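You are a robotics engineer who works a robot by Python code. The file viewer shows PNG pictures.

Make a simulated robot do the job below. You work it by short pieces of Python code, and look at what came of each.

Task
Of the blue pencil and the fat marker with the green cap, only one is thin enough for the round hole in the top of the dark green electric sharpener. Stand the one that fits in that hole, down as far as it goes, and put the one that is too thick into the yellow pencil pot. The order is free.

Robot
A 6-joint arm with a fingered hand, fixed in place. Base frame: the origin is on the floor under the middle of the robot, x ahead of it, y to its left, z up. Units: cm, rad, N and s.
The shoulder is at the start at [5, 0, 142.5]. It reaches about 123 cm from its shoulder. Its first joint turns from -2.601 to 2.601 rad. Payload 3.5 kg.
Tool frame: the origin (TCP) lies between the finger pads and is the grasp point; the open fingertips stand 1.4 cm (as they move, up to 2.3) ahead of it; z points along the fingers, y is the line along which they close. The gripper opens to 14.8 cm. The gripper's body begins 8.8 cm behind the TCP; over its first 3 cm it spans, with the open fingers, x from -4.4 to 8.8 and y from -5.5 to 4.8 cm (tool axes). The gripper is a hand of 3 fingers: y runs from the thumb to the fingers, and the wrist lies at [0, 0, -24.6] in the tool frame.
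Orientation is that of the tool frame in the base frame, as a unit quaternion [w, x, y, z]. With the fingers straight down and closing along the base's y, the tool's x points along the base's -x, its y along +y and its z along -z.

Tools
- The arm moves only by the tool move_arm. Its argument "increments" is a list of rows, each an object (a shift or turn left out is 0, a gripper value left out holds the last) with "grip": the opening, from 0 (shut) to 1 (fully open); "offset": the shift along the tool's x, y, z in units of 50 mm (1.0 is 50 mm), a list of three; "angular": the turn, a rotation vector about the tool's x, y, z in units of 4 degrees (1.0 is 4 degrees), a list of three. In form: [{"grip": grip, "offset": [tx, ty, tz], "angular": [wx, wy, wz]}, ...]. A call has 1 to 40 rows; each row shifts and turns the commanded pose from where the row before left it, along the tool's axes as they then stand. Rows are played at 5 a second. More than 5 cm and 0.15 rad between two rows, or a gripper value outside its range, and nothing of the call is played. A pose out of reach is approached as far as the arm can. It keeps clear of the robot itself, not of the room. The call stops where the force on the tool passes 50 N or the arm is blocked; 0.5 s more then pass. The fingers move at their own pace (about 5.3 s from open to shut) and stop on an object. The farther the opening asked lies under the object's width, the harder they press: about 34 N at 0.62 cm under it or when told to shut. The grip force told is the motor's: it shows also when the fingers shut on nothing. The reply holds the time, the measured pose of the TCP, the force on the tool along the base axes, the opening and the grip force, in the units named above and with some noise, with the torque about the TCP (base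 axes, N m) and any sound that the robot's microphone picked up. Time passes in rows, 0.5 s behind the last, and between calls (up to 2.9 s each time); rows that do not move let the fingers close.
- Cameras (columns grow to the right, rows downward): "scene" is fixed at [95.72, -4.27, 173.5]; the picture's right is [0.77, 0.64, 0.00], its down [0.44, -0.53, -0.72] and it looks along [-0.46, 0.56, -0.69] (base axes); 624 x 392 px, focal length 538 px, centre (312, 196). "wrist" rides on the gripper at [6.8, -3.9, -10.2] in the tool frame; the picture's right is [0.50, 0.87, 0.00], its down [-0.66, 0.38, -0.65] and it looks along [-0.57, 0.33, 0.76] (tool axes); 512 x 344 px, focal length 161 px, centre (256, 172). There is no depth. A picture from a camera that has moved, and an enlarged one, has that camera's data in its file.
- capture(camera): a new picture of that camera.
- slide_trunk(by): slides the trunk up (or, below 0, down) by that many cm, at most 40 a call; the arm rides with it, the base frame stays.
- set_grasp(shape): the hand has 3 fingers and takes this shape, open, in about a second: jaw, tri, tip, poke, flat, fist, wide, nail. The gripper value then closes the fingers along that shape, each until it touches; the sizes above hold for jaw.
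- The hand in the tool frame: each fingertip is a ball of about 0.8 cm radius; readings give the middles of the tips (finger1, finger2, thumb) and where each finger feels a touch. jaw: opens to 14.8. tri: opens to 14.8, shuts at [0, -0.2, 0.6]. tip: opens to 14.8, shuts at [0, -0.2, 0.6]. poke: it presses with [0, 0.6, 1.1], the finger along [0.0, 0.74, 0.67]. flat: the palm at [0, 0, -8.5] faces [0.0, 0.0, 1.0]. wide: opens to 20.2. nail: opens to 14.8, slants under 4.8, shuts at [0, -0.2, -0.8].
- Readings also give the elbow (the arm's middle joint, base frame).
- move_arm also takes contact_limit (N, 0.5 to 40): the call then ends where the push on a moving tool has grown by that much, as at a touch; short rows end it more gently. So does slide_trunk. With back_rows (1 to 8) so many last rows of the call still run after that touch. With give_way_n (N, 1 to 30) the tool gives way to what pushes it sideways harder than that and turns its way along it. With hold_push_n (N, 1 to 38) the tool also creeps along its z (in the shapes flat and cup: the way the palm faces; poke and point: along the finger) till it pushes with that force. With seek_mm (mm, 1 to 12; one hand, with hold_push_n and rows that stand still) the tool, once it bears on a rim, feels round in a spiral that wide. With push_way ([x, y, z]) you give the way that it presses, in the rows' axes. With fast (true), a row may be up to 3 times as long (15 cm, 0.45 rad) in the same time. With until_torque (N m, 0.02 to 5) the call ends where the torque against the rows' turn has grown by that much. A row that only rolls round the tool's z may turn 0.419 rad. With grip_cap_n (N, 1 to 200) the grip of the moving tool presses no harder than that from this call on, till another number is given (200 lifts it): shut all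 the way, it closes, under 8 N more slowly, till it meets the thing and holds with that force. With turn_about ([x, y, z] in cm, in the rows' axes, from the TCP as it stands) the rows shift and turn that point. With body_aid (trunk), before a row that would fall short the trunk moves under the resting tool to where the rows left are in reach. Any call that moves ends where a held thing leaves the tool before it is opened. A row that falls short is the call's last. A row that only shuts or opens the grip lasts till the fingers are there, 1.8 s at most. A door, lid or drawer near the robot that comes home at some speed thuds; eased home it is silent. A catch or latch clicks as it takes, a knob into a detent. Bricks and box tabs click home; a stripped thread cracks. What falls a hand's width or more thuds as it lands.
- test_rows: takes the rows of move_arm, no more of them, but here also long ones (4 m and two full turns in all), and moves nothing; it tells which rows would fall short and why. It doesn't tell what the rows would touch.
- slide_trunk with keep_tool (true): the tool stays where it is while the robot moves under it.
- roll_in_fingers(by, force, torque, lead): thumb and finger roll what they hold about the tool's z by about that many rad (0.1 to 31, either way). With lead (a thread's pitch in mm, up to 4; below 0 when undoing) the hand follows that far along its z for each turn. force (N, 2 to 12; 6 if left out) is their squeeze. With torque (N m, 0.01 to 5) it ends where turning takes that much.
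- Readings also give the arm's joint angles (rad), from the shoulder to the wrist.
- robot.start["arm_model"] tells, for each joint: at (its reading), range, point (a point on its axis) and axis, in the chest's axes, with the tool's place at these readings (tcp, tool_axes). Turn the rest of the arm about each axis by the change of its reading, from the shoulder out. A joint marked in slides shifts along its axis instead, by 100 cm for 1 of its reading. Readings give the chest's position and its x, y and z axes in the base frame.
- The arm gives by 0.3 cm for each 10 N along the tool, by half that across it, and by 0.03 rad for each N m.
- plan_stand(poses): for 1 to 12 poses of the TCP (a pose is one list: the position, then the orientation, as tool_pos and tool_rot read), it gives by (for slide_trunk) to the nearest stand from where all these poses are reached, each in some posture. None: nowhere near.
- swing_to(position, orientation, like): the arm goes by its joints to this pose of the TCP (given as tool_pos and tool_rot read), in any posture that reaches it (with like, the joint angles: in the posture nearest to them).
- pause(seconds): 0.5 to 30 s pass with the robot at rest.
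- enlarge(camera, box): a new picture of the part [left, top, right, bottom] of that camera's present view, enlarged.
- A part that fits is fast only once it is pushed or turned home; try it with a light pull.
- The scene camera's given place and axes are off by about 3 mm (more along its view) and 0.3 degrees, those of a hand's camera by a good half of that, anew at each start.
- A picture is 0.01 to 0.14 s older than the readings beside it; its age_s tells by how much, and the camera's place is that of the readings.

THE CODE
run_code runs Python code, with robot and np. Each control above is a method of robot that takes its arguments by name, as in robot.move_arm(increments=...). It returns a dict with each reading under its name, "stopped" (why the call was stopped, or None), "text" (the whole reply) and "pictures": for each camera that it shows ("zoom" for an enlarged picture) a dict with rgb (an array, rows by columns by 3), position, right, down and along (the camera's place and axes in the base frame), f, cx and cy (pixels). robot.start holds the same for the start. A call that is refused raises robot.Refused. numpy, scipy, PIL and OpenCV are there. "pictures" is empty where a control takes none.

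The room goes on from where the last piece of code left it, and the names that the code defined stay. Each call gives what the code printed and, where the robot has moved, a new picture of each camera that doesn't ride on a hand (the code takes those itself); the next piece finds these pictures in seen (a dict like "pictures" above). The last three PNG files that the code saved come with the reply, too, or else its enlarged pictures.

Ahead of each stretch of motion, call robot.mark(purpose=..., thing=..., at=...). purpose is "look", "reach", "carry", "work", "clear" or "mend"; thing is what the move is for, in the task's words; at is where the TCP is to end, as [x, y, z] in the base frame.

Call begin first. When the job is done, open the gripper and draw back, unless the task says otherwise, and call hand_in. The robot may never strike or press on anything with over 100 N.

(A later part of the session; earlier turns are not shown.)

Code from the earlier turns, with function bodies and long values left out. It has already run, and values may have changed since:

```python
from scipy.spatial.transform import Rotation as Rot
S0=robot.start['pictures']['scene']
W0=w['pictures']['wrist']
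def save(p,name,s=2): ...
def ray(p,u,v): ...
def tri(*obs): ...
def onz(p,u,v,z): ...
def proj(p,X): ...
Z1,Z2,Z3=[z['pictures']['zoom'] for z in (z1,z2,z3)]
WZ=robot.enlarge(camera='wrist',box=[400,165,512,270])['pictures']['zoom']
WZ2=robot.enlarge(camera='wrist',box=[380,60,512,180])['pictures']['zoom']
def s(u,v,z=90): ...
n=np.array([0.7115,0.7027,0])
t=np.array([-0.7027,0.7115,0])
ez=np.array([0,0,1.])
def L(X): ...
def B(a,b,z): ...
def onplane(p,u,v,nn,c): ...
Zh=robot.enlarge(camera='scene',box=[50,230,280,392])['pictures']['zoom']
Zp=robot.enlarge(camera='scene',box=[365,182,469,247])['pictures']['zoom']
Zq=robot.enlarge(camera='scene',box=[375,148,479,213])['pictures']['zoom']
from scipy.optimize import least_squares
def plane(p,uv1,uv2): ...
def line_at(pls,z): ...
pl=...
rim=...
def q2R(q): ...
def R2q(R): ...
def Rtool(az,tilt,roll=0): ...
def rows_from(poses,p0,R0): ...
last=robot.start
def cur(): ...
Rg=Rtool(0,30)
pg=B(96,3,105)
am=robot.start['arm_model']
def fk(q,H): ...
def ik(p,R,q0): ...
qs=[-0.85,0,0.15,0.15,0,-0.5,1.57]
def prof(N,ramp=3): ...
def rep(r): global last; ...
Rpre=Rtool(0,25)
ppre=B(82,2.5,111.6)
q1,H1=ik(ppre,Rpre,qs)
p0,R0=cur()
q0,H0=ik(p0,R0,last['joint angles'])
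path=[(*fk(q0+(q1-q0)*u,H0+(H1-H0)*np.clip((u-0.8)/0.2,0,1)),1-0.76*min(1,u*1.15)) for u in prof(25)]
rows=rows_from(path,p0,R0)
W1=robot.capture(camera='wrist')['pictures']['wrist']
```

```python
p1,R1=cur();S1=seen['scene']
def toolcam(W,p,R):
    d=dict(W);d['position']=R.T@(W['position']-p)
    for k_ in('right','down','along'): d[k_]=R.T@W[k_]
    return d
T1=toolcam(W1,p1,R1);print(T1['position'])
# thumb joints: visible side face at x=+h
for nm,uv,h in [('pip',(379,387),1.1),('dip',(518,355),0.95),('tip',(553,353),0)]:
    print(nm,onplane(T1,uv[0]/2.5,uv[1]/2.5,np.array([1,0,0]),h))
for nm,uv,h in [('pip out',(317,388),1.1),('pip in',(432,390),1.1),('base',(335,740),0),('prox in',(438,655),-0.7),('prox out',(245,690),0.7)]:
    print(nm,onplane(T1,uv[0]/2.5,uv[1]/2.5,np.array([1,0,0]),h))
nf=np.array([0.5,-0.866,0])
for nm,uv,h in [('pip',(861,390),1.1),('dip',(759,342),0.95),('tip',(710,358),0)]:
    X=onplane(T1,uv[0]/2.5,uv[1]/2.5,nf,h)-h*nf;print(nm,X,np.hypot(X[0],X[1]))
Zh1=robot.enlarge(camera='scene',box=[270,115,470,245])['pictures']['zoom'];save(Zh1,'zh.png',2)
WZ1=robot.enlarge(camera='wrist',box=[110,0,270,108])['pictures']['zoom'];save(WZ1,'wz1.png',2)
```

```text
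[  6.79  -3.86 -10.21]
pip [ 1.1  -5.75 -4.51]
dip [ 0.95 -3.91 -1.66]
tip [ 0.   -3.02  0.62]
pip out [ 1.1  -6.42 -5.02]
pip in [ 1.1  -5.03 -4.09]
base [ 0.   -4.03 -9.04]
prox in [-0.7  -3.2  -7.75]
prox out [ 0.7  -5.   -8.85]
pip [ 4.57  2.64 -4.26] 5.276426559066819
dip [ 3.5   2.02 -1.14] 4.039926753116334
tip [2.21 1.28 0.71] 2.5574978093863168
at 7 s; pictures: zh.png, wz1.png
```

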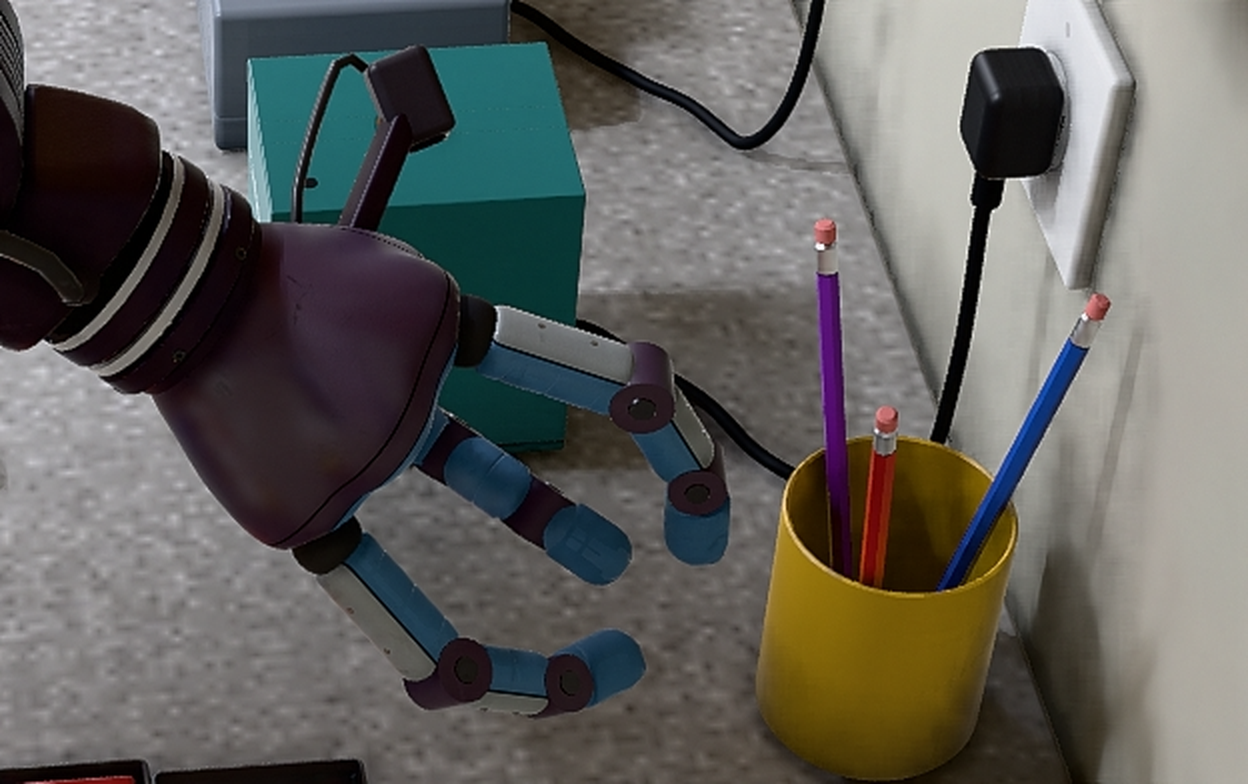

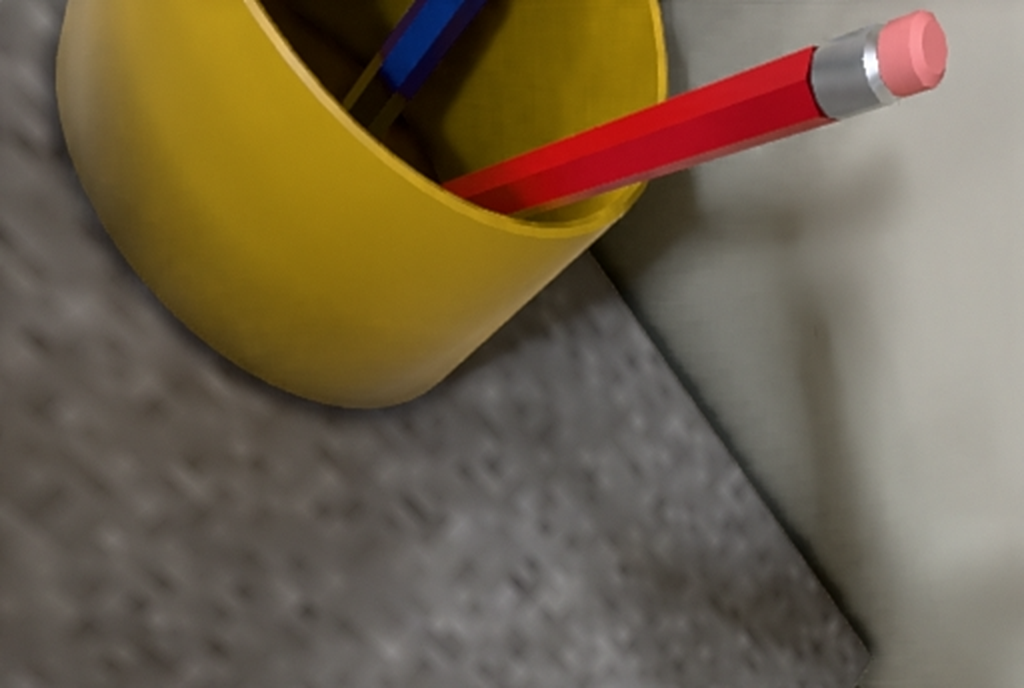

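```python
tips=np.array(last['fingertips'])@R1.T+p1
print(proj(Zh1,tips)*2, proj(W1,tips)*2.5)
pa,Ra=np.array(robot.start['tool_pos']),q2R(robot.start['tool_rot'])
tips0=np.array(robot.start['fingertips'])@Ra.T+pa
print(proj(Zh,tips0)*2, proj(W0,tips0)*2.5)
print('red',tri((Zq,463/2,427/2),(WZ1,935/2,45/2)),L(tri((Zq,463/2,427/2),(WZ1,935/2,45/2))[0]))
print('red w-w',L(tri((WZ,283,214),(WZ1,935/2,45/2))[0]))
X=tri((S0,1156/2.5,740/2.5),(WZ1,873/2,657/2));print('corner',X,L(X[0]))
for nm,a,b in [('pip',(641,408),(861,390)),('dip',(697,493),(759,342))]:
    pass
rim2=[(245,0),(290,62),(345,124),(410,178),(480,220),(550,238),(600,226),(645,180),(668,90),(660,0)]
base2=[(57,70),(68,150),(110,240),(170,316),(250,376),(330,405),(390,406)]
for z in (99.5,100,100.5):
    P=np.array([L(onz(WZ1,u/2,v/2,z)) for u,v in rim2])
    r=least_squares(lambda q:np.hypot(P[:,0]-q[0],P[:,1]-q[1])-q[2],[92,3,4]);print(z,r.x,r.fun.std())
for z in (90,90.5,91):
    P=np.array([L(onz(WZ1,u/2,v/2,z)) for u,v in base2])
    r=least_squares(lambda q:np.hypot(P[:,0]-q[0],P[:,1]-q[1])-q[2],[92,3,4]);print(z,r.x,r.fun.std())
pl['red'].append(plane(WZ1,(935/2,45/2),(480/2,200/2)))
pl['blue'].append(plane(WZ1,(452/2,0),(362/2,122/2)))
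for k_ in('red','blue'): print(k_,[L(line_at([pl[k_][0],pl[k_][2]],z)) for z in (91,100,108.5)])
```

```text
[[680.68 535.59]
 [593.51 671.28]
 [587.45 560.03]] [[709.56 363.21]
 [638.38 451.53]
 [562.45 358.74]]
[[608.56 328.46]
 [998.79 643.82]
 [377.12 852.29]] [[923.24 260.65]
 [644.56 540.42]
 [367.22 263.51]]
red (array([ 64.68,  61.6 , 108.72]), [0.15, 0.15]) [ 89.31  -1.62 108.72]
red w-w [ 89.53  -1.73 108.43]
corner (array([79.48, 58.84, 91.04]), [0.24, 0.24]) [ 97.9  -13.99  91.04]
99.5 [92.    2.96  3.9 ] 0.021726648935732024
100 [91.56  2.87  3.8 ] 0.02115729230743969
100.5 [91.12  2.77  3.7 ] 0.020587935679144402
90 [92.13  3.01  3.9 ] 0.01458815490954811
90.5 [91.83  2.95  3.83] 0.014332938763477063
91 [91.53  2.89  3.77] 0.014077722617405815
red [array([91.58,  1.95, 91.  ]), array([ 90.44,   0.07, 100.  ]), array([ 89.37,  -1.7 , 108.5 ])]
blue [array([92.8,  2.9, 91. ]), array([ 94.95,   2.89, 100.  ]), array([ 96.97,   2.89, 108.5 ])]
at 7 s; pictures: none, as the robot has not moved
```

```python
def finger_pts(rt,zt=0.5):
    b=np.array([3.8,-9.2]);tp=np.array([rt,zt]);L1,L2=5.05,5.6
    d=np.linalg.norm(tp-b);d=min(d,L1+L2-1e-6);u=(tp-b)/np.linalg.norm(tp-b);a=(L1**2-L2**2+d*d)/(2*d);h=np.sqrt(L1**2-a*a)
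    pip=b+a*u+h*np.array([u[1],-u[0]])
    pts=[(*(b+(pip-b)*s_),1.15) for s_ in np.linspace(0,1,8)]+[(*pip,1.3)]+[(*(pip+(tp-pip)*s_),1.05 if s_<0.7 else 0.8) for s_ in np.linspace(0,1,9)]
    return np.array(pts)
def hand(rt):
    F=finger_pts(rt);out=[]
    for ang in (30,150,270):
        c,s_=np.cos(np.radians(ang)),np.sin(np.radians(ang))
        out+= [(r*c,r*s_,z,rr) for r,z,rr in F]
    for ang in range(0,360,20):
        c,s_=np.cos(np.radians(ang)),np.sin(np.radians(ang))
        for r,z in ((3.7,-9.5),(2.3,-9.5),(1,-9.5),(3.7,-11),(3.2,-13)): out.append((r*c,r*s_,z,1.0))
    return np.array(out)
def segd(P,a,b):
    u=b-a;s_=np.clip((P-a)@u/(u@u),0,1);return np.linalg.norm(P-a-s_[:,None]*u,axis=1)
G={'blue':(B(91.3,2.9,91.3),B(96.3,2.9,108.5)),'red':(B(91.2,1.95,91.3),B(89.1,-1.7,108.4)),'purple':(B(91,3.5,91.3),B(89,7.5,108.3)),'pot':B(91.55,2.9,100),'wall':97.6}
def clear(p,R,rt):
    Hh=hand(rt);P=Hh[:,:3]@R.T+p;rr=Hh[:,3]
    o={k_:float((segd(P,*G[k_])-rr-0.38).min()) for k_ in('red','purple')}
    o['wall']=float((G['wall']-P@n-rr).min())
    d=P-G['pot'];o['pot']=float((np.hypot(np.hypot(d[:,0],d[:,1])-3.7,np.maximum(d[:,2],0))-rr-0.1).min())
    return o
def grasp_pose(az,phi,s_,flip=False):
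    a,b=G['blue'];u=(b-a)/np.linalg.norm(b-a)
    h=np.cos(np.radians(az))*n+np.sin(np.radians(az))*t
    z=h-u*(h@u);z/=np.linalg.norm(z);y=np.cross(z,u)
    ph=np.radians(phi);z2=np.cos(ph)*z-np.sin(ph)*u;x2=np.cross(y,z2)
    R=np.stack([x2,y,z2],1)
    if flip: R=R@np.diag([-1,-1,1])
    c=b-u*s_
    return c-R@np.array([0,-0.4,0.4]),R
print(finger_pts(2.55)[8],finger_pts(1.56)[8])
for s_ in (2.5,3.2):
  for phi in (0,10,20,30):
    for az in (-10,-5,0,5,10,15):
        p,R=grasp_pose(az,phi,s_)
        cs=[clear(p+dz*ez,R,2.3) for dz in np.arange(0,8,0.5)]
        print(s_,phi,az,{k_:round(min(c[k_] for c in cs),2) for k_ in cs[0]})
```

```text
[ 5.3  -4.38  1.3 ] [ 4.59 -4.21  1.3 ]
2.5 0 -10 {'red': -0.22, 'purple': -0.82, 'wall': 0.77, 'pot': 1.95}
2.5 0 -5 {'red': -0.72, 'purple': -1.26, 'wall': 0.68, 'pot': 1.86}
2.5 0 0 {'red': -1.18, 'purple': -1.17, 'wall': 0.54, 'pot': 1.76}
2.5 0 5 {'red': -1.33, 'purple': -0.76, 'wall': 0.41, 'pot': 1.67}
2.5 0 10 {'red': -1.33, 'purple': -0.39, 'wall': 0.28, 'pot': 1.59}
2.5 0 15 {'red': -1.32, 'purple': -0.22, 'wall': 0.15, 'pot': 1.52}
2.5 10 -10 {'red': 0.2, 'purple': -0.25, 'wall': 0.5, 'pot': 2.95}
2.5 10 -5 {'red': -0.36, 'purple': -0.49, 'wall': 0.36, 'pot': 2.88}
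2.5 10 0 {'red': -0.92, 'purple': -0.49, 'wall': 0.23, 'pot': 2.8}
2.5 10 5 {'red': -1.44, 'purple': -0.27, 'wall': 0.09, 'pot': 2.72}
2.5 10 10 {'red': -1.47, 'purple': 0.03, 'wall': -0.04, 'pot': 2.65}
2.5 10 15 {'red': -1.45, 'purple': 0.15, 'wall': -0.16, 'pot': 2.6}
2.5 20 -10 {'red': 0.54, 'purple': 0.95, 'wall': 0.22, 'pot': 3.66}
2.5 20 -5 {'red': -0.07, 'purple': 0.74, 'wall': 0.08, 'pot': 3.6}
2.5 20 0 {'red': -0.67, 'purple': 0.65, 'wall': -0.06, 'pot': 3.55}
2.5 20 5 {'red': -1.26, 'purple': 0.62, 'wall': -0.19, 'pot': 3.5}
2.5 20 10 {'red': -1.4, 'purple': 0.63, 'wall': -0.32, 'pot': 3.45}
2.5 20 15 {'red': -1.44, 'purple': 0.62, 'wall': -0.43, 'pot': 3.41}
2.5 30 -10 {'red': 0.79, 'purple': 2.08, 'wall': -0.03, 'pot': 3.91}
2.5 30 -5 {'red': 0.16, 'purple': 1.93, 'wall': -0.17, 'pot': 3.85}
2.5 30 0 {'red': -0.47, 'purple': 1.72, 'wall': -0.31, 'pot': 3.79}
2.5 30 5 {'red': -1.06, 'purple': 1.55, 'wall': -0.44, 'pot': 3.73}
2.5 30 10 {'red': -1.31, 'purple': 1.34, 'wall': -0.56, 'pot': 3.68}
2.5 30 15 {'red': -1.36, 'purple': 1.27, 'wall': -0.67, 'pot': 3.63}
3.2 0 -10 {'red': -0.25, 'purple': -0.87, 'wall': 0.97, 'pot': 1.26}
3.2 0 -5 {'red': -0.76, 'purple': -1.23, 'wall': 0.87, 'pot': 1.17}
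3.2 0 0 {'red': -1.26, 'purple': -1.2, 'wall': 0.74, 'pot': 1.08}
3.2 0 5 {'red': -1.59, 'purple': -0.97, 'wall': 0.6, 'pot': 1.0}
3.2 0 10 {'red': -1.5, 'purple': -0.65, 'wall': 0.47, 'pot': 0.93}
3.2 0 15 {'red': -1.48, 'purple': -0.5, 'wall': 0.34, 'pot': 0.87}
3.2 10 -10 {'red': 0.19, 'purple': -0.73, 'wall': 0.7, 'pot': 2.26}
3.2 10 -5 {'red': -0.36, 'purple': -1.19, 'wall': 0.56, 'pot': 2.2}
3.2 10 0 {'red': -0.91, 'purple': -0.99, 'wall': 0.42, 'pot': 2.13}
3.2 10 5 {'red': -1.43, 'purple': -0.59, 'wall': 0.29, 'pot': 2.06}
3.2 10 10 {'red': -1.42, 'purple': -0.26, 'wall': 0.16, 'pot': 2.0}
3.2 10 15 {'red': -1.43, 'purple': -0.15, 'wall': 0.04, 'pot': 1.95}
3.2 20 -10 {'red': 0.52, 'purple': 0.32, 'wall': 0.42, 'pot': 3.02}
3.2 20 -5 {'red': -0.07, 'purple': 0.09, 'wall': 0.27, 'pot': 2.96}
3.2 20 0 {'red': -0.66, 'purple': 0.0, 'wall': 0.13, 'pot': 2.9}
3.2 20 5 {'red': -1.25, 'purple': 0.07, 'wall': 0.0, 'pot': 2.84}
3.2 20 10 {'red': -1.57, 'purple': 0.24, 'wall': -0.12, 'pot': 2.79}
3.2 20 15 {'red': -1.43, 'purple': 0.28, 'wall': -0.24, 'pot': 2.74}
3.2 30 -10 {'red': 0.75, 'purple': 1.57, 'wall': 0.17, 'pot': 3.29}
3.2 30 -5 {'red': 0.12, 'purple': 1.31, 'wall': 0.02, 'pot': 3.22}
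3.2 30 0 {'red': -0.51, 'purple': 1.15, 'wall': -0.12, 'pot': 3.15}
3.2 30 5 {'red': -1.14, 'purple': 1.03, 'wall': -0.25, 'pot': 3.08}
3.2 30 10 {'red': -1.57, 'purple': 0.91, 'wall': -0.37, 'pot': 3.02}
3.2 30 15 {'red': -1.42, 'purple': 0.82, 'wall': -0.48, 'pot': 2.96}
at 7 s; pictures: none, as the robot has not moved
```

```python
for s_ in (2.8,):
  for phi in (0,5,10,15,20):
    for az in (-60,-50,-40,-35,-30,-25,-20,-15):
        p,R=grasp_pose(az,phi,s_)
        cs=[clear(p+dz*ez,R,2.3) for dz in np.arange(0,8,0.5)]+[clear(p+dz*ez,R,1.55) for dz in np.arange(0,8,0.5)]
        print(s_,phi,az,{k_:round(min(c[k_] for c in cs),2) for k_ in cs[0]})
```

```text
2.8 0 -60 {'red': 3.22, 'purple': -1.43, 'wall': -0.99, 'pot': 1.53}
2.8 0 -50 {'red': 2.82, 'purple': -0.75, 'wall': -0.2, 'pot': 1.7}
2.8 0 -40 {'red': 2.29, 'purple': 0.27, 'wall': 0.01, 'pot': 1.83}
2.8 0 -35 {'red': 1.98, 'purple': 0.25, 'wall': 0.13, 'pot': 1.87}
2.8 0 -30 {'red': 1.63, 'purple': 0.2, 'wall': 0.26, 'pot': 1.88}
2.8 0 -25 {'red': 1.25, 'purple': 0.38, 'wall': 0.4, 'pot': 1.86}
2.8 0 -20 {'red': 0.76, 'purple': 0.22, 'wall': 0.54, 'pot': 1.81}
2.8 0 -15 {'red': 0.26, 'purple': -0.44, 'wall': 0.7, 'pot': 1.74}
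2.8 5 -60 {'red': 3.42, 'purple': -1.5, 'wall': -1.12, 'pot': 1.97}
2.8 5 -50 {'red': 2.98, 'purple': -0.84, 'wall': -0.2, 'pot': 2.12}
2.8 5 -40 {'red': 2.48, 'purple': 0.24, 'wall': 0.01, 'pot': 2.25}
2.8 5 -35 {'red': 2.17, 'purple': 0.37, 'wall': 0.13, 'pot': 2.29}
2.8 5 -30 {'red': 1.85, 'purple': 0.19, 'wall': 0.26, 'pot': 2.31}
2.8 5 -25 {'red': 1.46, 'purple': 0.32, 'wall': 0.4, 'pot': 2.3}
2.8 5 -20 {'red': 1.03, 'purple': 0.26, 'wall': 0.55, 'pot': 2.26}
2.8 5 -15 {'red': 0.51, 'purple': -0.44, 'wall': 0.7, 'pot': 2.21}
2.8 10 -60 {'red': 3.61, 'purple': -1.47, 'wall': -1.26, 'pot': 2.46}
2.8 10 -50 {'red': 3.14, 'purple': -0.93, 'wall': -0.25, 'pot': 2.6}
2.8 10 -40 {'red': 2.65, 'purple': 0.18, 'wall': 0.01, 'pot': 2.72}
2.8 10 -35 {'red': 2.36, 'purple': 0.22, 'wall': 0.13, 'pot': 2.76}
2.8 10 -30 {'red': 2.02, 'purple': 0.23, 'wall': 0.26, 'pot': 2.78}
2.8 10 -25 {'red': 1.66, 'purple': 0.37, 'wall': 0.4, 'pot': 2.78}
2.8 10 -20 {'red': 1.24, 'purple': 0.45, 'wall': 0.55, 'pot': 2.76}
2.8 10 -15 {'red': 0.74, 'purple': -0.17, 'wall': 0.7, 'pot': 2.72}
2.8 15 -60 {'red': 3.8, 'purple': -1.57, 'wall': -1.41, 'pot': 2.98}
2.8 15 -50 {'red': 3.3, 'purple': -1.03, 'wall': -0.35, 'pot': 3.11}
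2.8 15 -40 {'red': 2.81, 'purple': 0.1, 'wall': 0.02, 'pot': 3.23}
2.8 15 -35 {'red': 2.52, 'purple': 0.43, 'wall': 0.14, 'pot': 3.27}
2.8 15 -30 {'red': 2.19, 'purple': 0.41, 'wall': 0.27, 'pot': 3.3}
2.8 15 -25 {'red': 1.82, 'purple': 0.4, 'wall': 0.41, 'pot': 3.3}
2.8 15 -20 {'red': 1.41, 'purple': 0.57, 'wall': 0.55, 'pot': 3.28}
2.8 15 -15 {'red': 0.94, 'purple': 0.34, 'wall': 0.58, 'pot': 3.25}
2.8 20 -60 {'red': 3.88, 'purple': -1.55, 'wall': -1.58, 'pot': 3.52}
2.8 20 -50 {'red': 3.47, 'purple': -1.17, 'wall': -0.53, 'pot': 3.64}
2.8 20 -40 {'red': 2.94, 'purple': 0.03, 'wall': 0.02, 'pot': 3.75}
2.8 20 -35 {'red': 2.67, 'purple': 0.5, 'wall': 0.14, 'pot': 3.69}
2.8 20 -30 {'red': 2.35, 'purple': 0.5, 'wall': 0.27, 'pot': 3.63}
2.8 20 -25 {'red': 1.98, 'purple': 0.63, 'wall': 0.41, 'pot': 3.57}
2.8 20 -20 {'red': 1.57, 'purple': 0.77, 'wall': 0.56, 'pot': 3.51}
2.8 20 -15 {'red': 1.12, 'purple': 0.91, 'wall': 0.45, 'pot': 3.44}
at 7 s; pictures: none, as the robot has not moved
```

```python
def at_height(p,R,H):
    p=np.array(p,float);p[2]=H+24.57*R[2,2];return p
def chestH(): 
    p,R=cur();return p[2]-24.57*R[2,2]
def jpath(p,R,N,g0=None,g1=None,ramp=3):
    pc,Rc=cur();qa,Ha=ik(pc,Rc,last['joint angles']);qb,Hb=ik(p,R,qa)
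    print('q',qa,'->',qb,'H',round(Ha,2),round(Hb,2))
    return [(*fk(qa+(qb-qa)*u,Ha),None if g1 is None else g0+(g1-g0)*u) for u in prof(N,ramp)]
def mkrows(path):
    rows=rows_from(path,*cur())
    print('max step',round(max(np.linalg.norm(r['offset'])*5 for r in rows),2),round(max(np.radians(np.linalg.norm(r['angular'])*4) for r in rows),3))
    return rows
pg,Rg=grasp_pose(-20,10,2.8)
hd=Rg[:,2].copy();hd[2]=0;hd/=np.linalg.norm(hd)
ph=at_height(pg,Rg,chestH());pstop=ph-7*hd
print(L(pg),L(ph),L(pstop))
path=jpath(pstop,Rg,10,0.21,0.21)
for p,R,g in path: print(L(p),{k_:round(v,1) for k_,v in clear(p,R,2.6).items()})
rows=mkrows(path);tr=robot.test_rows(increments=rows)['text'];print(tr)
if 'every row' in tr and min(min(clear(p,R,2.6).values()) for p,R,g in path)>1.5:
    robot.mark(purpose='reach',thing='blue pencil',at=pstop.tolist())
    rep(robot.move_arm(increments=rows))
    W2=robot.capture(camera='wrist')['pictures']['wrist'];save(W2,'w2.png',2.5);p2,R2=cur();st2=last
    Zh2=robot.enlarge(camera='scene',box=[320,115,480,215])['pictures']['zoom'];save(Zh2,'zh.png',2)
```

```text
[ 95.05   2.67 106.02] [ 95.05   2.67 114.11] [ 88.59   5.36 114.11]
q [-0.75  0.    0.07  0.07 -0.18 -0.67  1.21] -> [-1.04  0.    0.11  0.11 -0.92 -0.77  2.53] H 124.51 124.51
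[ 80.28  -7.99 109.57] {'red': 8.6, 'purple': 14.5, 'wall': 14.6, 'pot': 12.4}
[ 81.05  -7.07 109.63] {'red': 7.4, 'purple': 13.1, 'wall': 13.8, 'pot': 11.5}
[ 82.19  -5.63 109.84] {'red': 5.7, 'purple': 11.1, 'wall': 12.7, 'pot': 10.4}
[ 83.32  -4.1  110.19] {'red': 4.2, 'purple': 9.0, 'wall': 11.7, 'pot': 9.6}
[ 84.45  -2.47 110.69] {'red': 3.3, 'purple': 7.0, 'wall': 10.7, 'pot': 9.3}
[ 85.55  -0.73 111.34] {'red': 3.6, 'purple': 5.1, 'wall': 9.7, 'pot': 9.6}
[ 86.61   1.15 112.13] {'red': 3.1, 'purple': 3.8, 'wall': 8.8, 'pot': 9.9}
[ 87.63   3.18 113.05] {'red': 3.9, 'purple': 3.4, 'wall': 8.0, 'pot': 10.3}
[ 88.28   4.62 113.75] {'red': 5.1, 'purple': 3.8, 'wall': 7.3, 'pot': 10.8}
[ 88.59   5.36 114.11] {'red': 5.8, 'purple': 4.0, 'wall': 6.9, 'pot': 11.1}
max step 2.45 0.092
every row is in reach
fingertips at the last pose, as now bent (base frame): [[61.0, 65.7, 116.1], [59.4, 64.6, 112.1], [58.5, 68.8, 113.7]]
stopped: None
clock: 9.6
tool_pos: [59.3, 66.22, 114.17]
tool_rot: [-0.074, 0.817, 0.208, 0.532]
wrist_force: [0.3, 0.6, -0.4]
wrist_torque: [-0.01, 0.02, 0.0]
width: 3.05
finger_force: 0.1
shape: jaw
fingertips: [[2.0, 1.03, 0.67], [-1.96, 1.13, 0.59], [-0.01, -2.25, 0.53]]
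joint angles: [-1.044, 0.0, 0.115, 0.115, -0.92, -0.775, 2.531]
elbow: [33.41, 49.09, 124.74]
joints allow a turn about the tool's z of: [0.349, -5.411]
trunk travel left (down, up): [-76.0, 21.0]
chest position: [-0.01, 0.0, 124.52]
chest axes: [[1.0, 0.0, 0.0001], [0.0, 1.0, -0.0002], [-0.0001, 0.0002, 1.0]]
L tcp [ 88.72   5.45 114.17] x [ 0.43 -0.06  0.9 ] z [ 0.84 -0.35 -0.42]
at 10 s; pictures: scene, w2.png, zh.png
```

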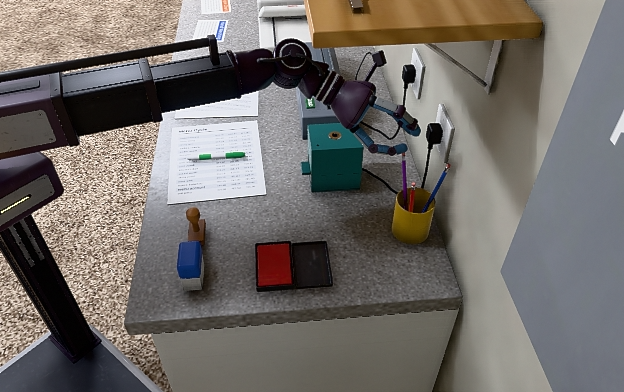

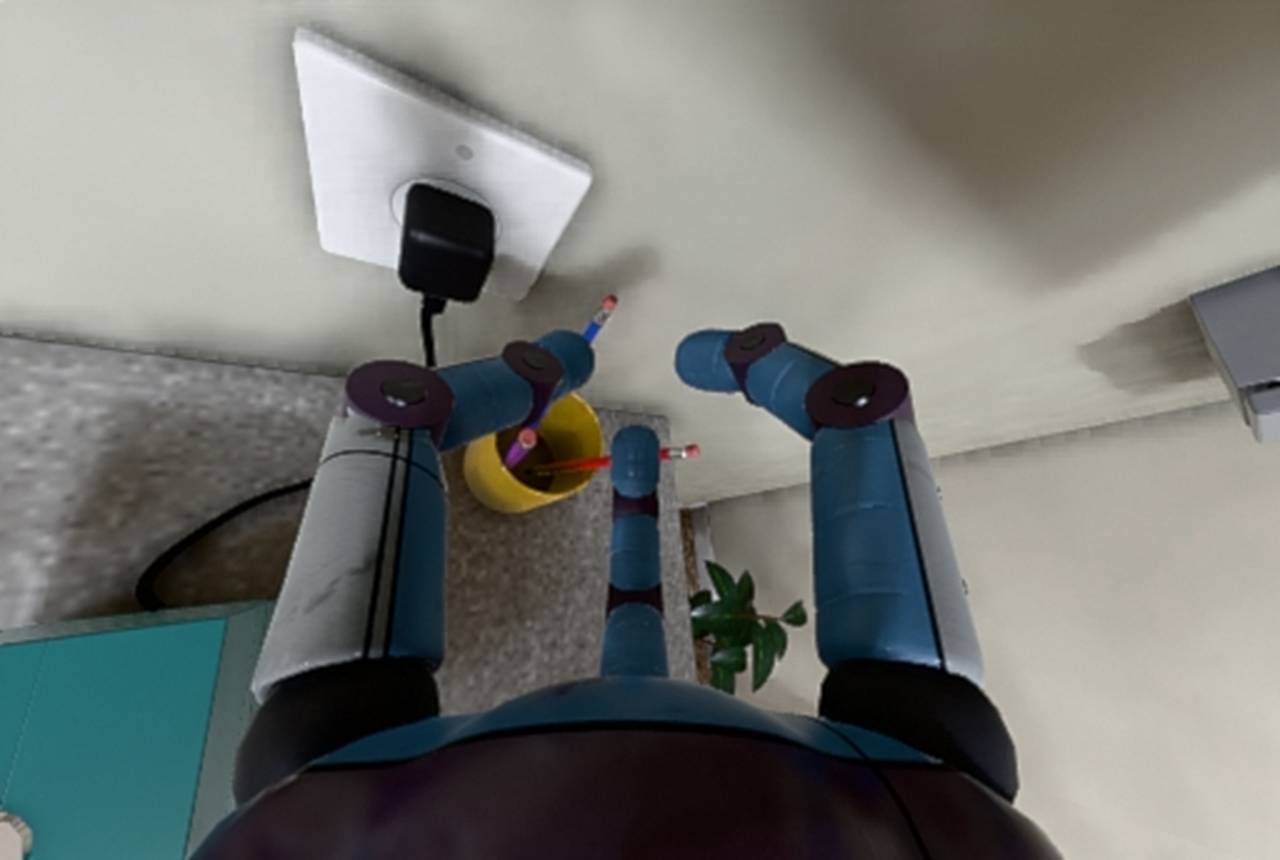

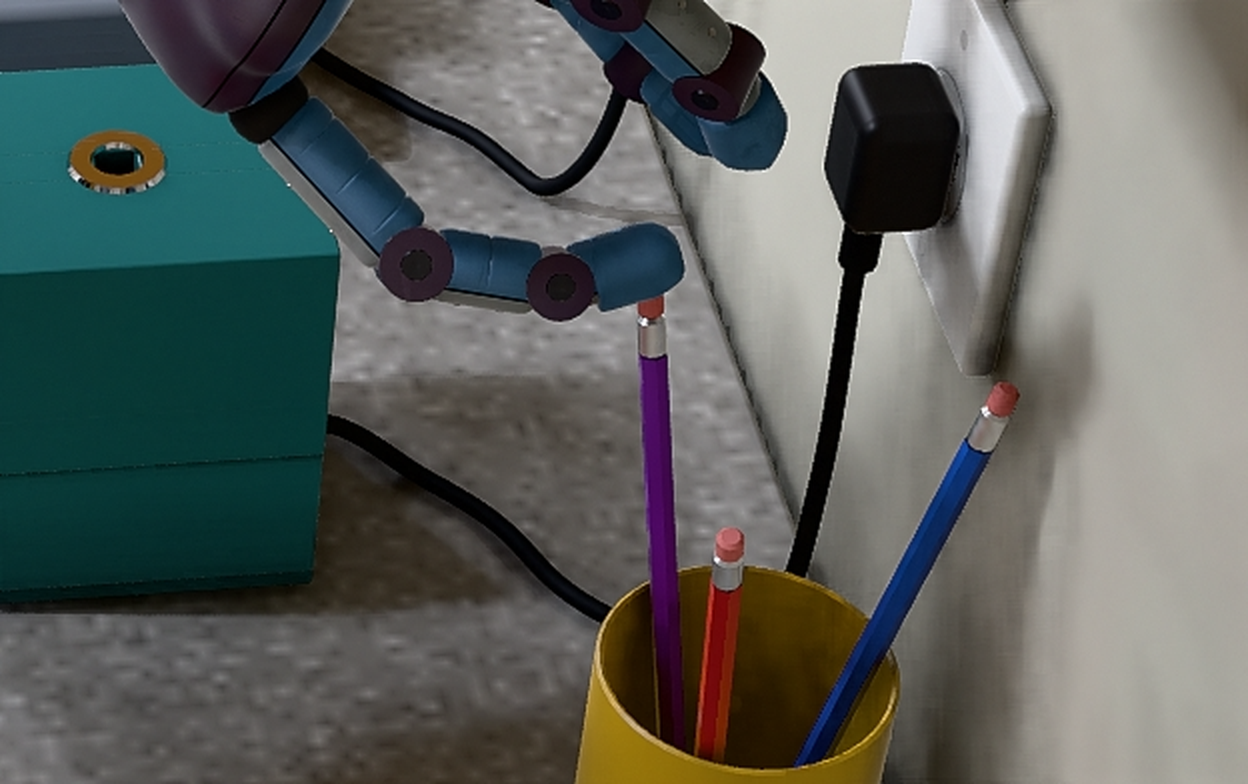

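```python
WZ2a=robot.enlarge(camera='wrist',box=[160,105,310,210])['pictures']['zoom'];save(WZ2a,'a.png',2.5)
WZ2b=robot.enlarge(camera='wrist',box=[0,230,165,344])['pictures']['zoom'];save(WZ2b,'b.png',2.5)
Zsh=robot.enlarge(camera='scene',box=[284,105,388,170])['pictures']['zoom'];save(Zsh,'c.png',2)
```

```text
at 10 s; pictures: a.png, b.png, c.png
```

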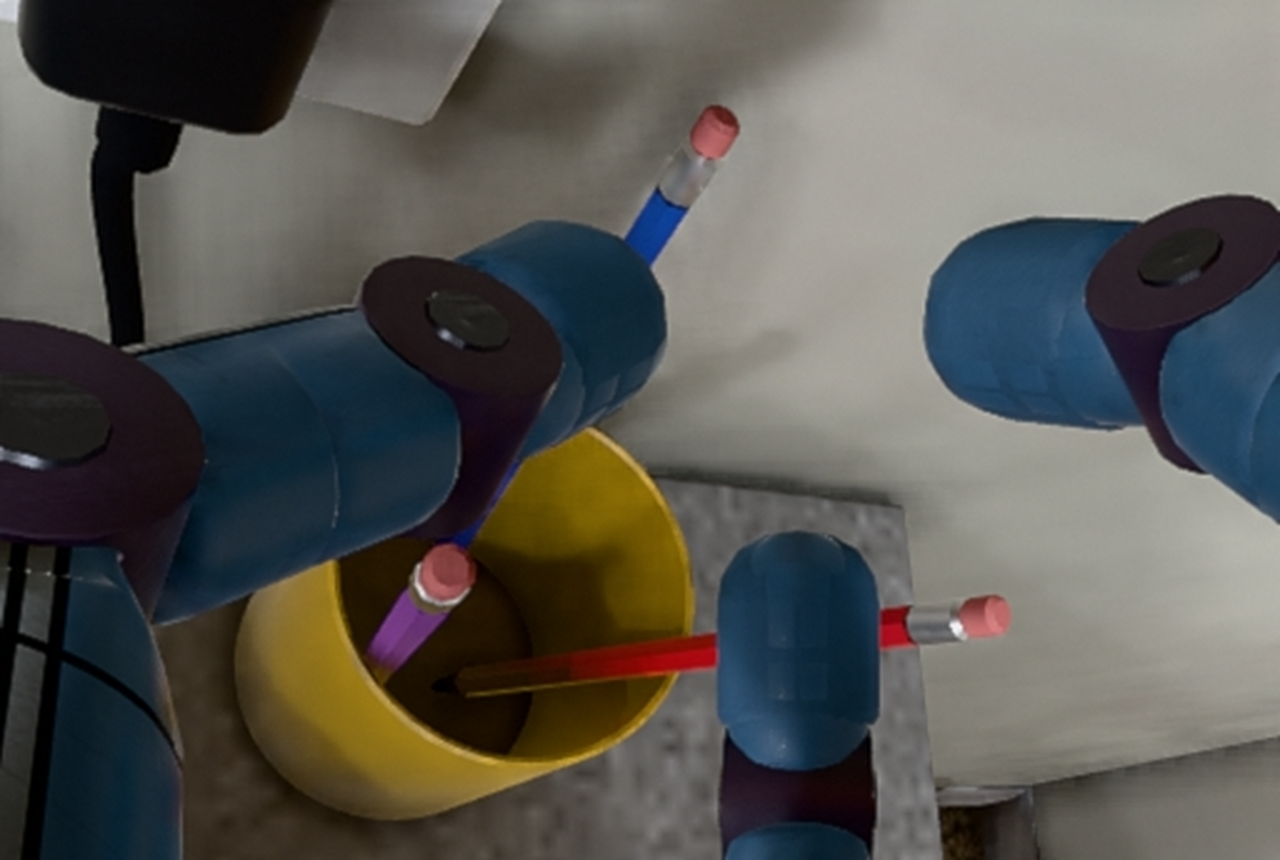

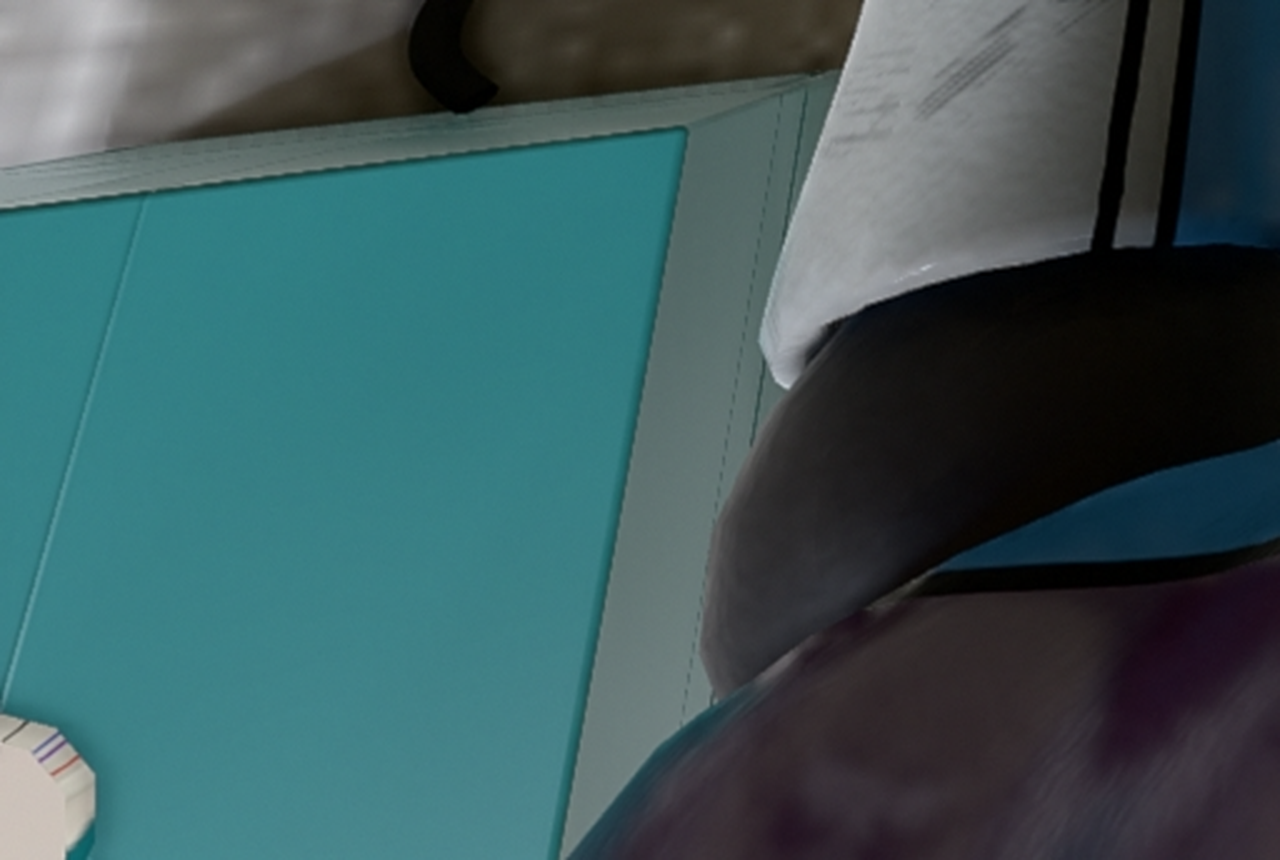

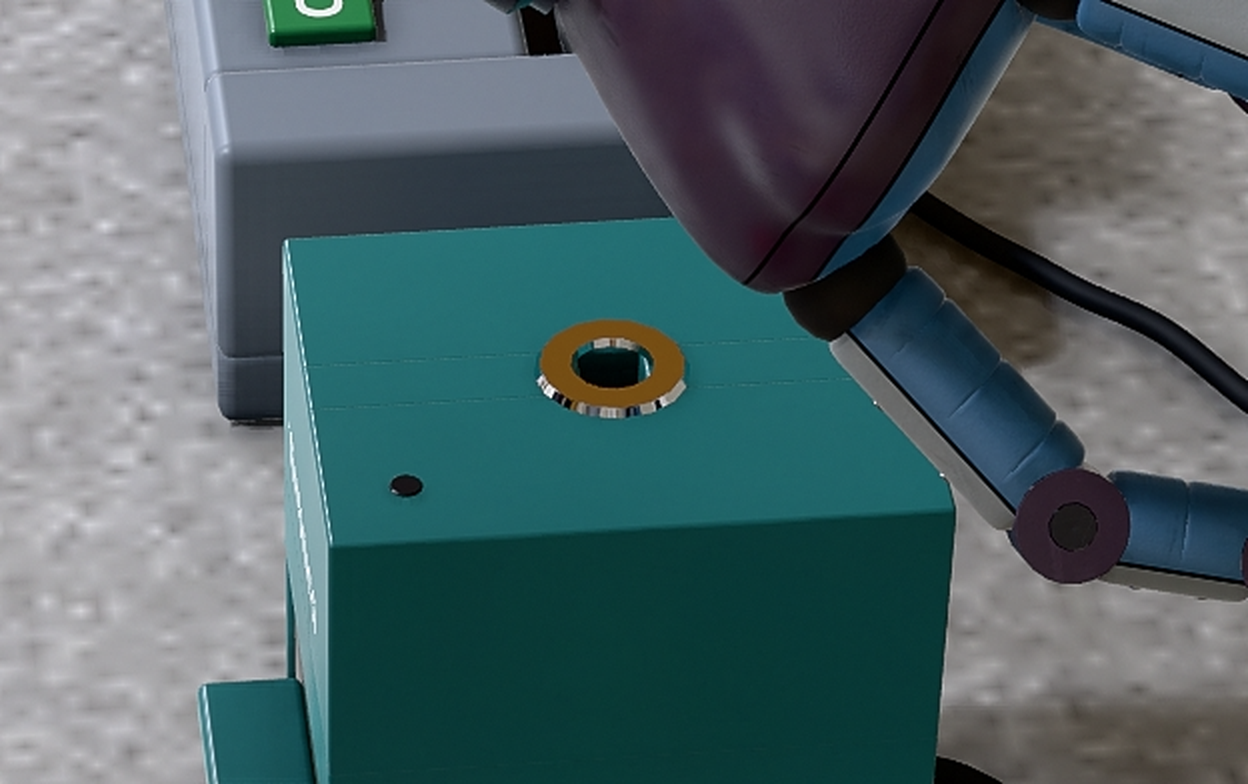

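```python
views={'w0':(pa,Ra),'w1':(p1,R1),'w2':(p2,R2)}
OBS=[ # name, view, pic, u, v, sigma(px of pic)
('blue','s',Zq,889/2,201/2,1.5),('purple','s',Zq,340/2,50/2,1.5),('red','s',Zq,463/2,427/2,1.5),
('blue','w0',WZ,301,255,1.5),('purple','w0',WZ,433,196,1.5),('red','w0',WZ,282,213,1.5),
('red','w1',WZ1,935/2,45/2,1),
('blue','w2',WZ2a,719/2.5,117/2.5,1),('purple','w2',WZ2a,450/2.5,567/2.5,1),('red','w2',WZ2a,999/2.5,614/2.5,1),
('corner','s',S0,1156/2.5,740/2.5,1),('corner','w1',WZ1,873/2,657/2,2),('corner','w2',WZ2a,903/2.5,507/2.5,1.5),
('sht','s',Zsh,953/2,510/2,2),('sht','w2',WZ2b,688/2.5,126/2.5,2),
('shb','s',Z2,413,348,2),('shb','w0',WZ2,396,261,3),
('sock','s',Zh2,992/2,373/2,3),('sock','w2',WZ2a,428/2.5,124/2.5,3),
]
FIX=[('s',Zh1,697/2,533/2,3,tips[0]),('s',Zh1,614/2,660/2,3,tips[1]),('s',Zh1,601/2,553/2,3,tips[2]),('s',Zh,1022/2,633/2,3,tips0[1])]
tips2=np.array(st2['fingertips'])@R2.T+p2
FIX+=[('s',Zh2,745/2,130/2,3,tips2[0]),('s',Zh2,646/2,261/2,3,tips2[1])]
def corr(pic,view,x,vn):
    d=dict(pic)
    if view=='s':
        dR=Rot.from_rotvec(x[3:6]).as_matrix();dp=x[0:3]
    else:
        p,R=views[view] if isinstance(view,str) else view
        dR=Rot.from_rotvec(R@x[9:12]).as_matrix();dp=R@x[6:9]
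        if isinstance(view,str):
            i=12+6*vn.index(view);dR=Rot.from_rotvec(x[i+3:i+6]).as_matrix()@dR;dp=dp+x[i:i+3]
    d['position']=pic['position']+dp
    for k_ in('right','down','along'): d[k_]=dR@pic[k_]
    return d
def bundle(verbose=True):
    global XB,VN,PT
    vn=list(views);names=sorted({o[0] for o in OBS});nc=12+6*len(vn)
    x0=np.r_[np.zeros(nc),np.concatenate([tri(*[(o[2],o[3],o[4]) for o in OBS if o[0]==nm])[0] for nm in names])]
    sg=np.r_[[0.35]*3,[0.004]*3,[0.15]*3,[0.0025]*3,([0.07]*3+[0.002]*3)*len(vn)]
    def f(x):
        r=[x[:nc]/sg]
        for nm,v,pic,u,vv,s_ in OBS:
            i=nc+3*names.index(nm);r.append((proj(corr(pic,v,x,vn),x[i:i+3])-[u,vv])/s_)
        for v,pic,u,vv,s_,X in FIX: r.append((proj(corr(pic,v,x,vn),X)-[u,vv])/s_)
        return np.concatenate(r)
    r=least_squares(f,x0,x_scale='jac');XB=r.x;VN=vn
    C=np.linalg.inv(r.jac.T@r.jac)
    PT={nm:XB[nc+3*i:nc+3*i+3] for i,nm in enumerate(names)}
    print('cams',XB[:3],np.degrees(XB[3:6]),XB[6:9],np.degrees(XB[9:12]));print('res',r.fun.round(1))
    for i,nm in enumerate(names): print(nm,L(PT[nm]),np.sqrt(np.diag(C)[nc+3*i:nc+3*i+3]))
def C_(pic,view='s'): return corr(pic,view,XB,VN)
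bundle()
pb=[plane(C_(Zq),(889/2,201/2),(583/2,780/2)),plane(C_(WZ1,'w1'),(452/2,0),(362/2,122/2)),plane(C_(WZ2a,'w2'),(719/2.5,117/2.5),(639/2.5,251/2.5))]
print([L(line_at(pb[:2],z)) for z in (91,95,100,108.5)])
for z in (99.5,100,100.5):
  for pic,pts in ((C_(Zp),rim),(C_(WZ1,'w1'),rim2)):
    P=np.array([L(onz(pic,u/2,v/2,z)) for u,v in pts])
    r=least_squares(lambda q:np.hypot(P[:,0]-q[0],P[:,1]-q[1])-q[2],[92,3,4]);print(z,r.x)
for z in (90.5,91):
  print('wall',z,L(onz(C_(W2,'w2'),0,335/2.5,z)),L(onz(C_(W2,'w2'),340/2.5,377/2.5,z)),L(onz(C_(Zq),420/2,0,z)),L(onz(C_(Zp),958/2,780/2,z)),'red tip',L(onz(C_(WZ2a,'w2'),432/2.5,686/2.5,z+.4)))
```

```text
cams [-0.   -0.47  0.16] [-0.09  0.12 -0.05] [ 0.01  0.11 -0.08] [-0.11 -0.   -0.12]
res [-0.  -1.3  0.5 -0.4  0.5 -0.2  0.   0.7 -0.5 -0.7 -0.  -0.8 -0.4  0.2
  0.2  0.4  0.1  0.7 -0.  -0.1 -0.2  0.   0.1  0.  -0.  -0.3 -0.1 -0.1
  0.  -0.3  0.8 -0.4  0.2  0.   0.1  0.1  0.2 -0.3  0.1  0.1  0.4  0.1
 -0.   0.1 -0.   0.7 -0.   0.1 -0.  -0.   0.1  0.1 -0.1 -0.2  0.2  0.1
 -0.2 -0.   0.  -0.1 -0.1 -0.3 -0.5 -0.1 -1.9  1.2  0.2 -1.8 -0.5 -0.5
 -1.1  0.9 -0.   0.3 -0.5  0.2  0.1  0.5  0.4 -1.1]
blue [ 96.74   2.75 108.81] [0.08 0.13 0.12]
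corner [ 97.66 -14.17  91.09] [0.16 0.14 0.23]
purple [ 89.05   7.09 108.85] [0.08 0.12 0.12]
red [ 88.98  -1.79 108.86] [0.07 0.11 0.11]
shb [83.19 15.97 91.24] [0.31 0.54 0.56]
sht [ 83.18  16.13 103.23] [0.12 0.15 0.19]
sock [ 97.58   6.42 105.88] [0.14 0.18 0.21]
[array([92.36,  2.69, 91.  ]), array([93.34,  2.7 , 95.  ]), array([ 94.55,   2.71, 100.  ]), array([ 96.62,   2.73, 108.5 ])]
99.5 [91.81  3.32  3.79]
99.5 [92.05  2.84  3.93]
100 [91.63  2.82  3.76]
100 [91.61  2.75  3.82]
100.5 [91.45  2.32  3.74]
100.5 [91.17  2.66  3.72]
wall 90.5 [97.75 29.4  90.5 ] [97.79 14.93 90.5 ] [97.89 30.54 90.5 ] [97.86 -1.6  90.5 ] red tip [91.17  1.69 90.9 ]
wall 91 [97.55 29.15 91.  ] [97.6  14.88 91.  ] [97.69 29.93 91.  ] [97.66 -2.02 91.  ] red tip [91.07  1.84 91.4 ]
at 10 s; pictures: none, as the robot has not moved
```

```python
cW2=C_(W2,'w2');cZ=C_(Zh2)
print('plug corner',L(tri((cW2,483/2.5,247/2.5),(cZ,872/2,122/2))[0]),'sock top',L(tri((cW2,582/2.5,178/2.5),(cZ,1030/2,110/2))[0]))
def boxpts(lo,hi): return np.array([B(a,b,z) for a in(lo[0],hi[0]) for b in(lo[1],hi[1]) for z in(lo[2],hi[2])])
plug=([94.2,9.2,108.4],[97,12.4,111.8]);sock=([96.75,6.4,105.8],[97.7,15.1,114.5])
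print(proj(cW2,boxpts(*plug))*2.5,proj(cZ,boxpts(*plug))*2)
# finger 2 joints seen from the scene camera
Tz=toolcam(cZ,p2,R2);n2=np.array([0.5,0.866,0])
for nm,uv,h in [('pip',(416,265),1.1),('dip',(561,287),0.95),('tip',(646,261),0),('base',(262,103),0)]:
    X=onplane(Tz,uv[0]/2,uv[1]/2,n2,h)-h*n2;print(nm,X,np.hypot(X[0],X[1]))
print(finger_pts(2.25)[8],'px/cm',2*cZ['f']/((p2-cZ['position'])@cZ['along']))
```

```text
plug corner [ 94.85   9.66 111.71] sock top [ 97.47   6.77 113.95]
[[476.   316.45]
 [496.84 268.62]
 [386.37 296.37]
 [390.7  237.61]
 [478.06 260.26]
 [498.21 204.75]
 [392.96 235.09]
 [398.38 167.24]] [[834.61 238.92]
 [854.93 128.86]
 [803.95 160.63]
 [823.13  51.23]
 [945.07 232.38]
 [967.9  122.35]
 [912.09 154.36]
 [933.67  44.99]]
pip [-4.44  2.56 -4.14] 5.122083670341617
dip [-3.37  1.95 -0.95] 3.891484923461443
tip [-2.09  1.21  0.62] 2.410152506352972
base [-3.23  1.87 -9.  ] 3.731112668756982
[ 5.1  -4.32  1.3 ] px/cm 43.12828242894008
at 10 s; pictures: none, as the robot has not moved
```

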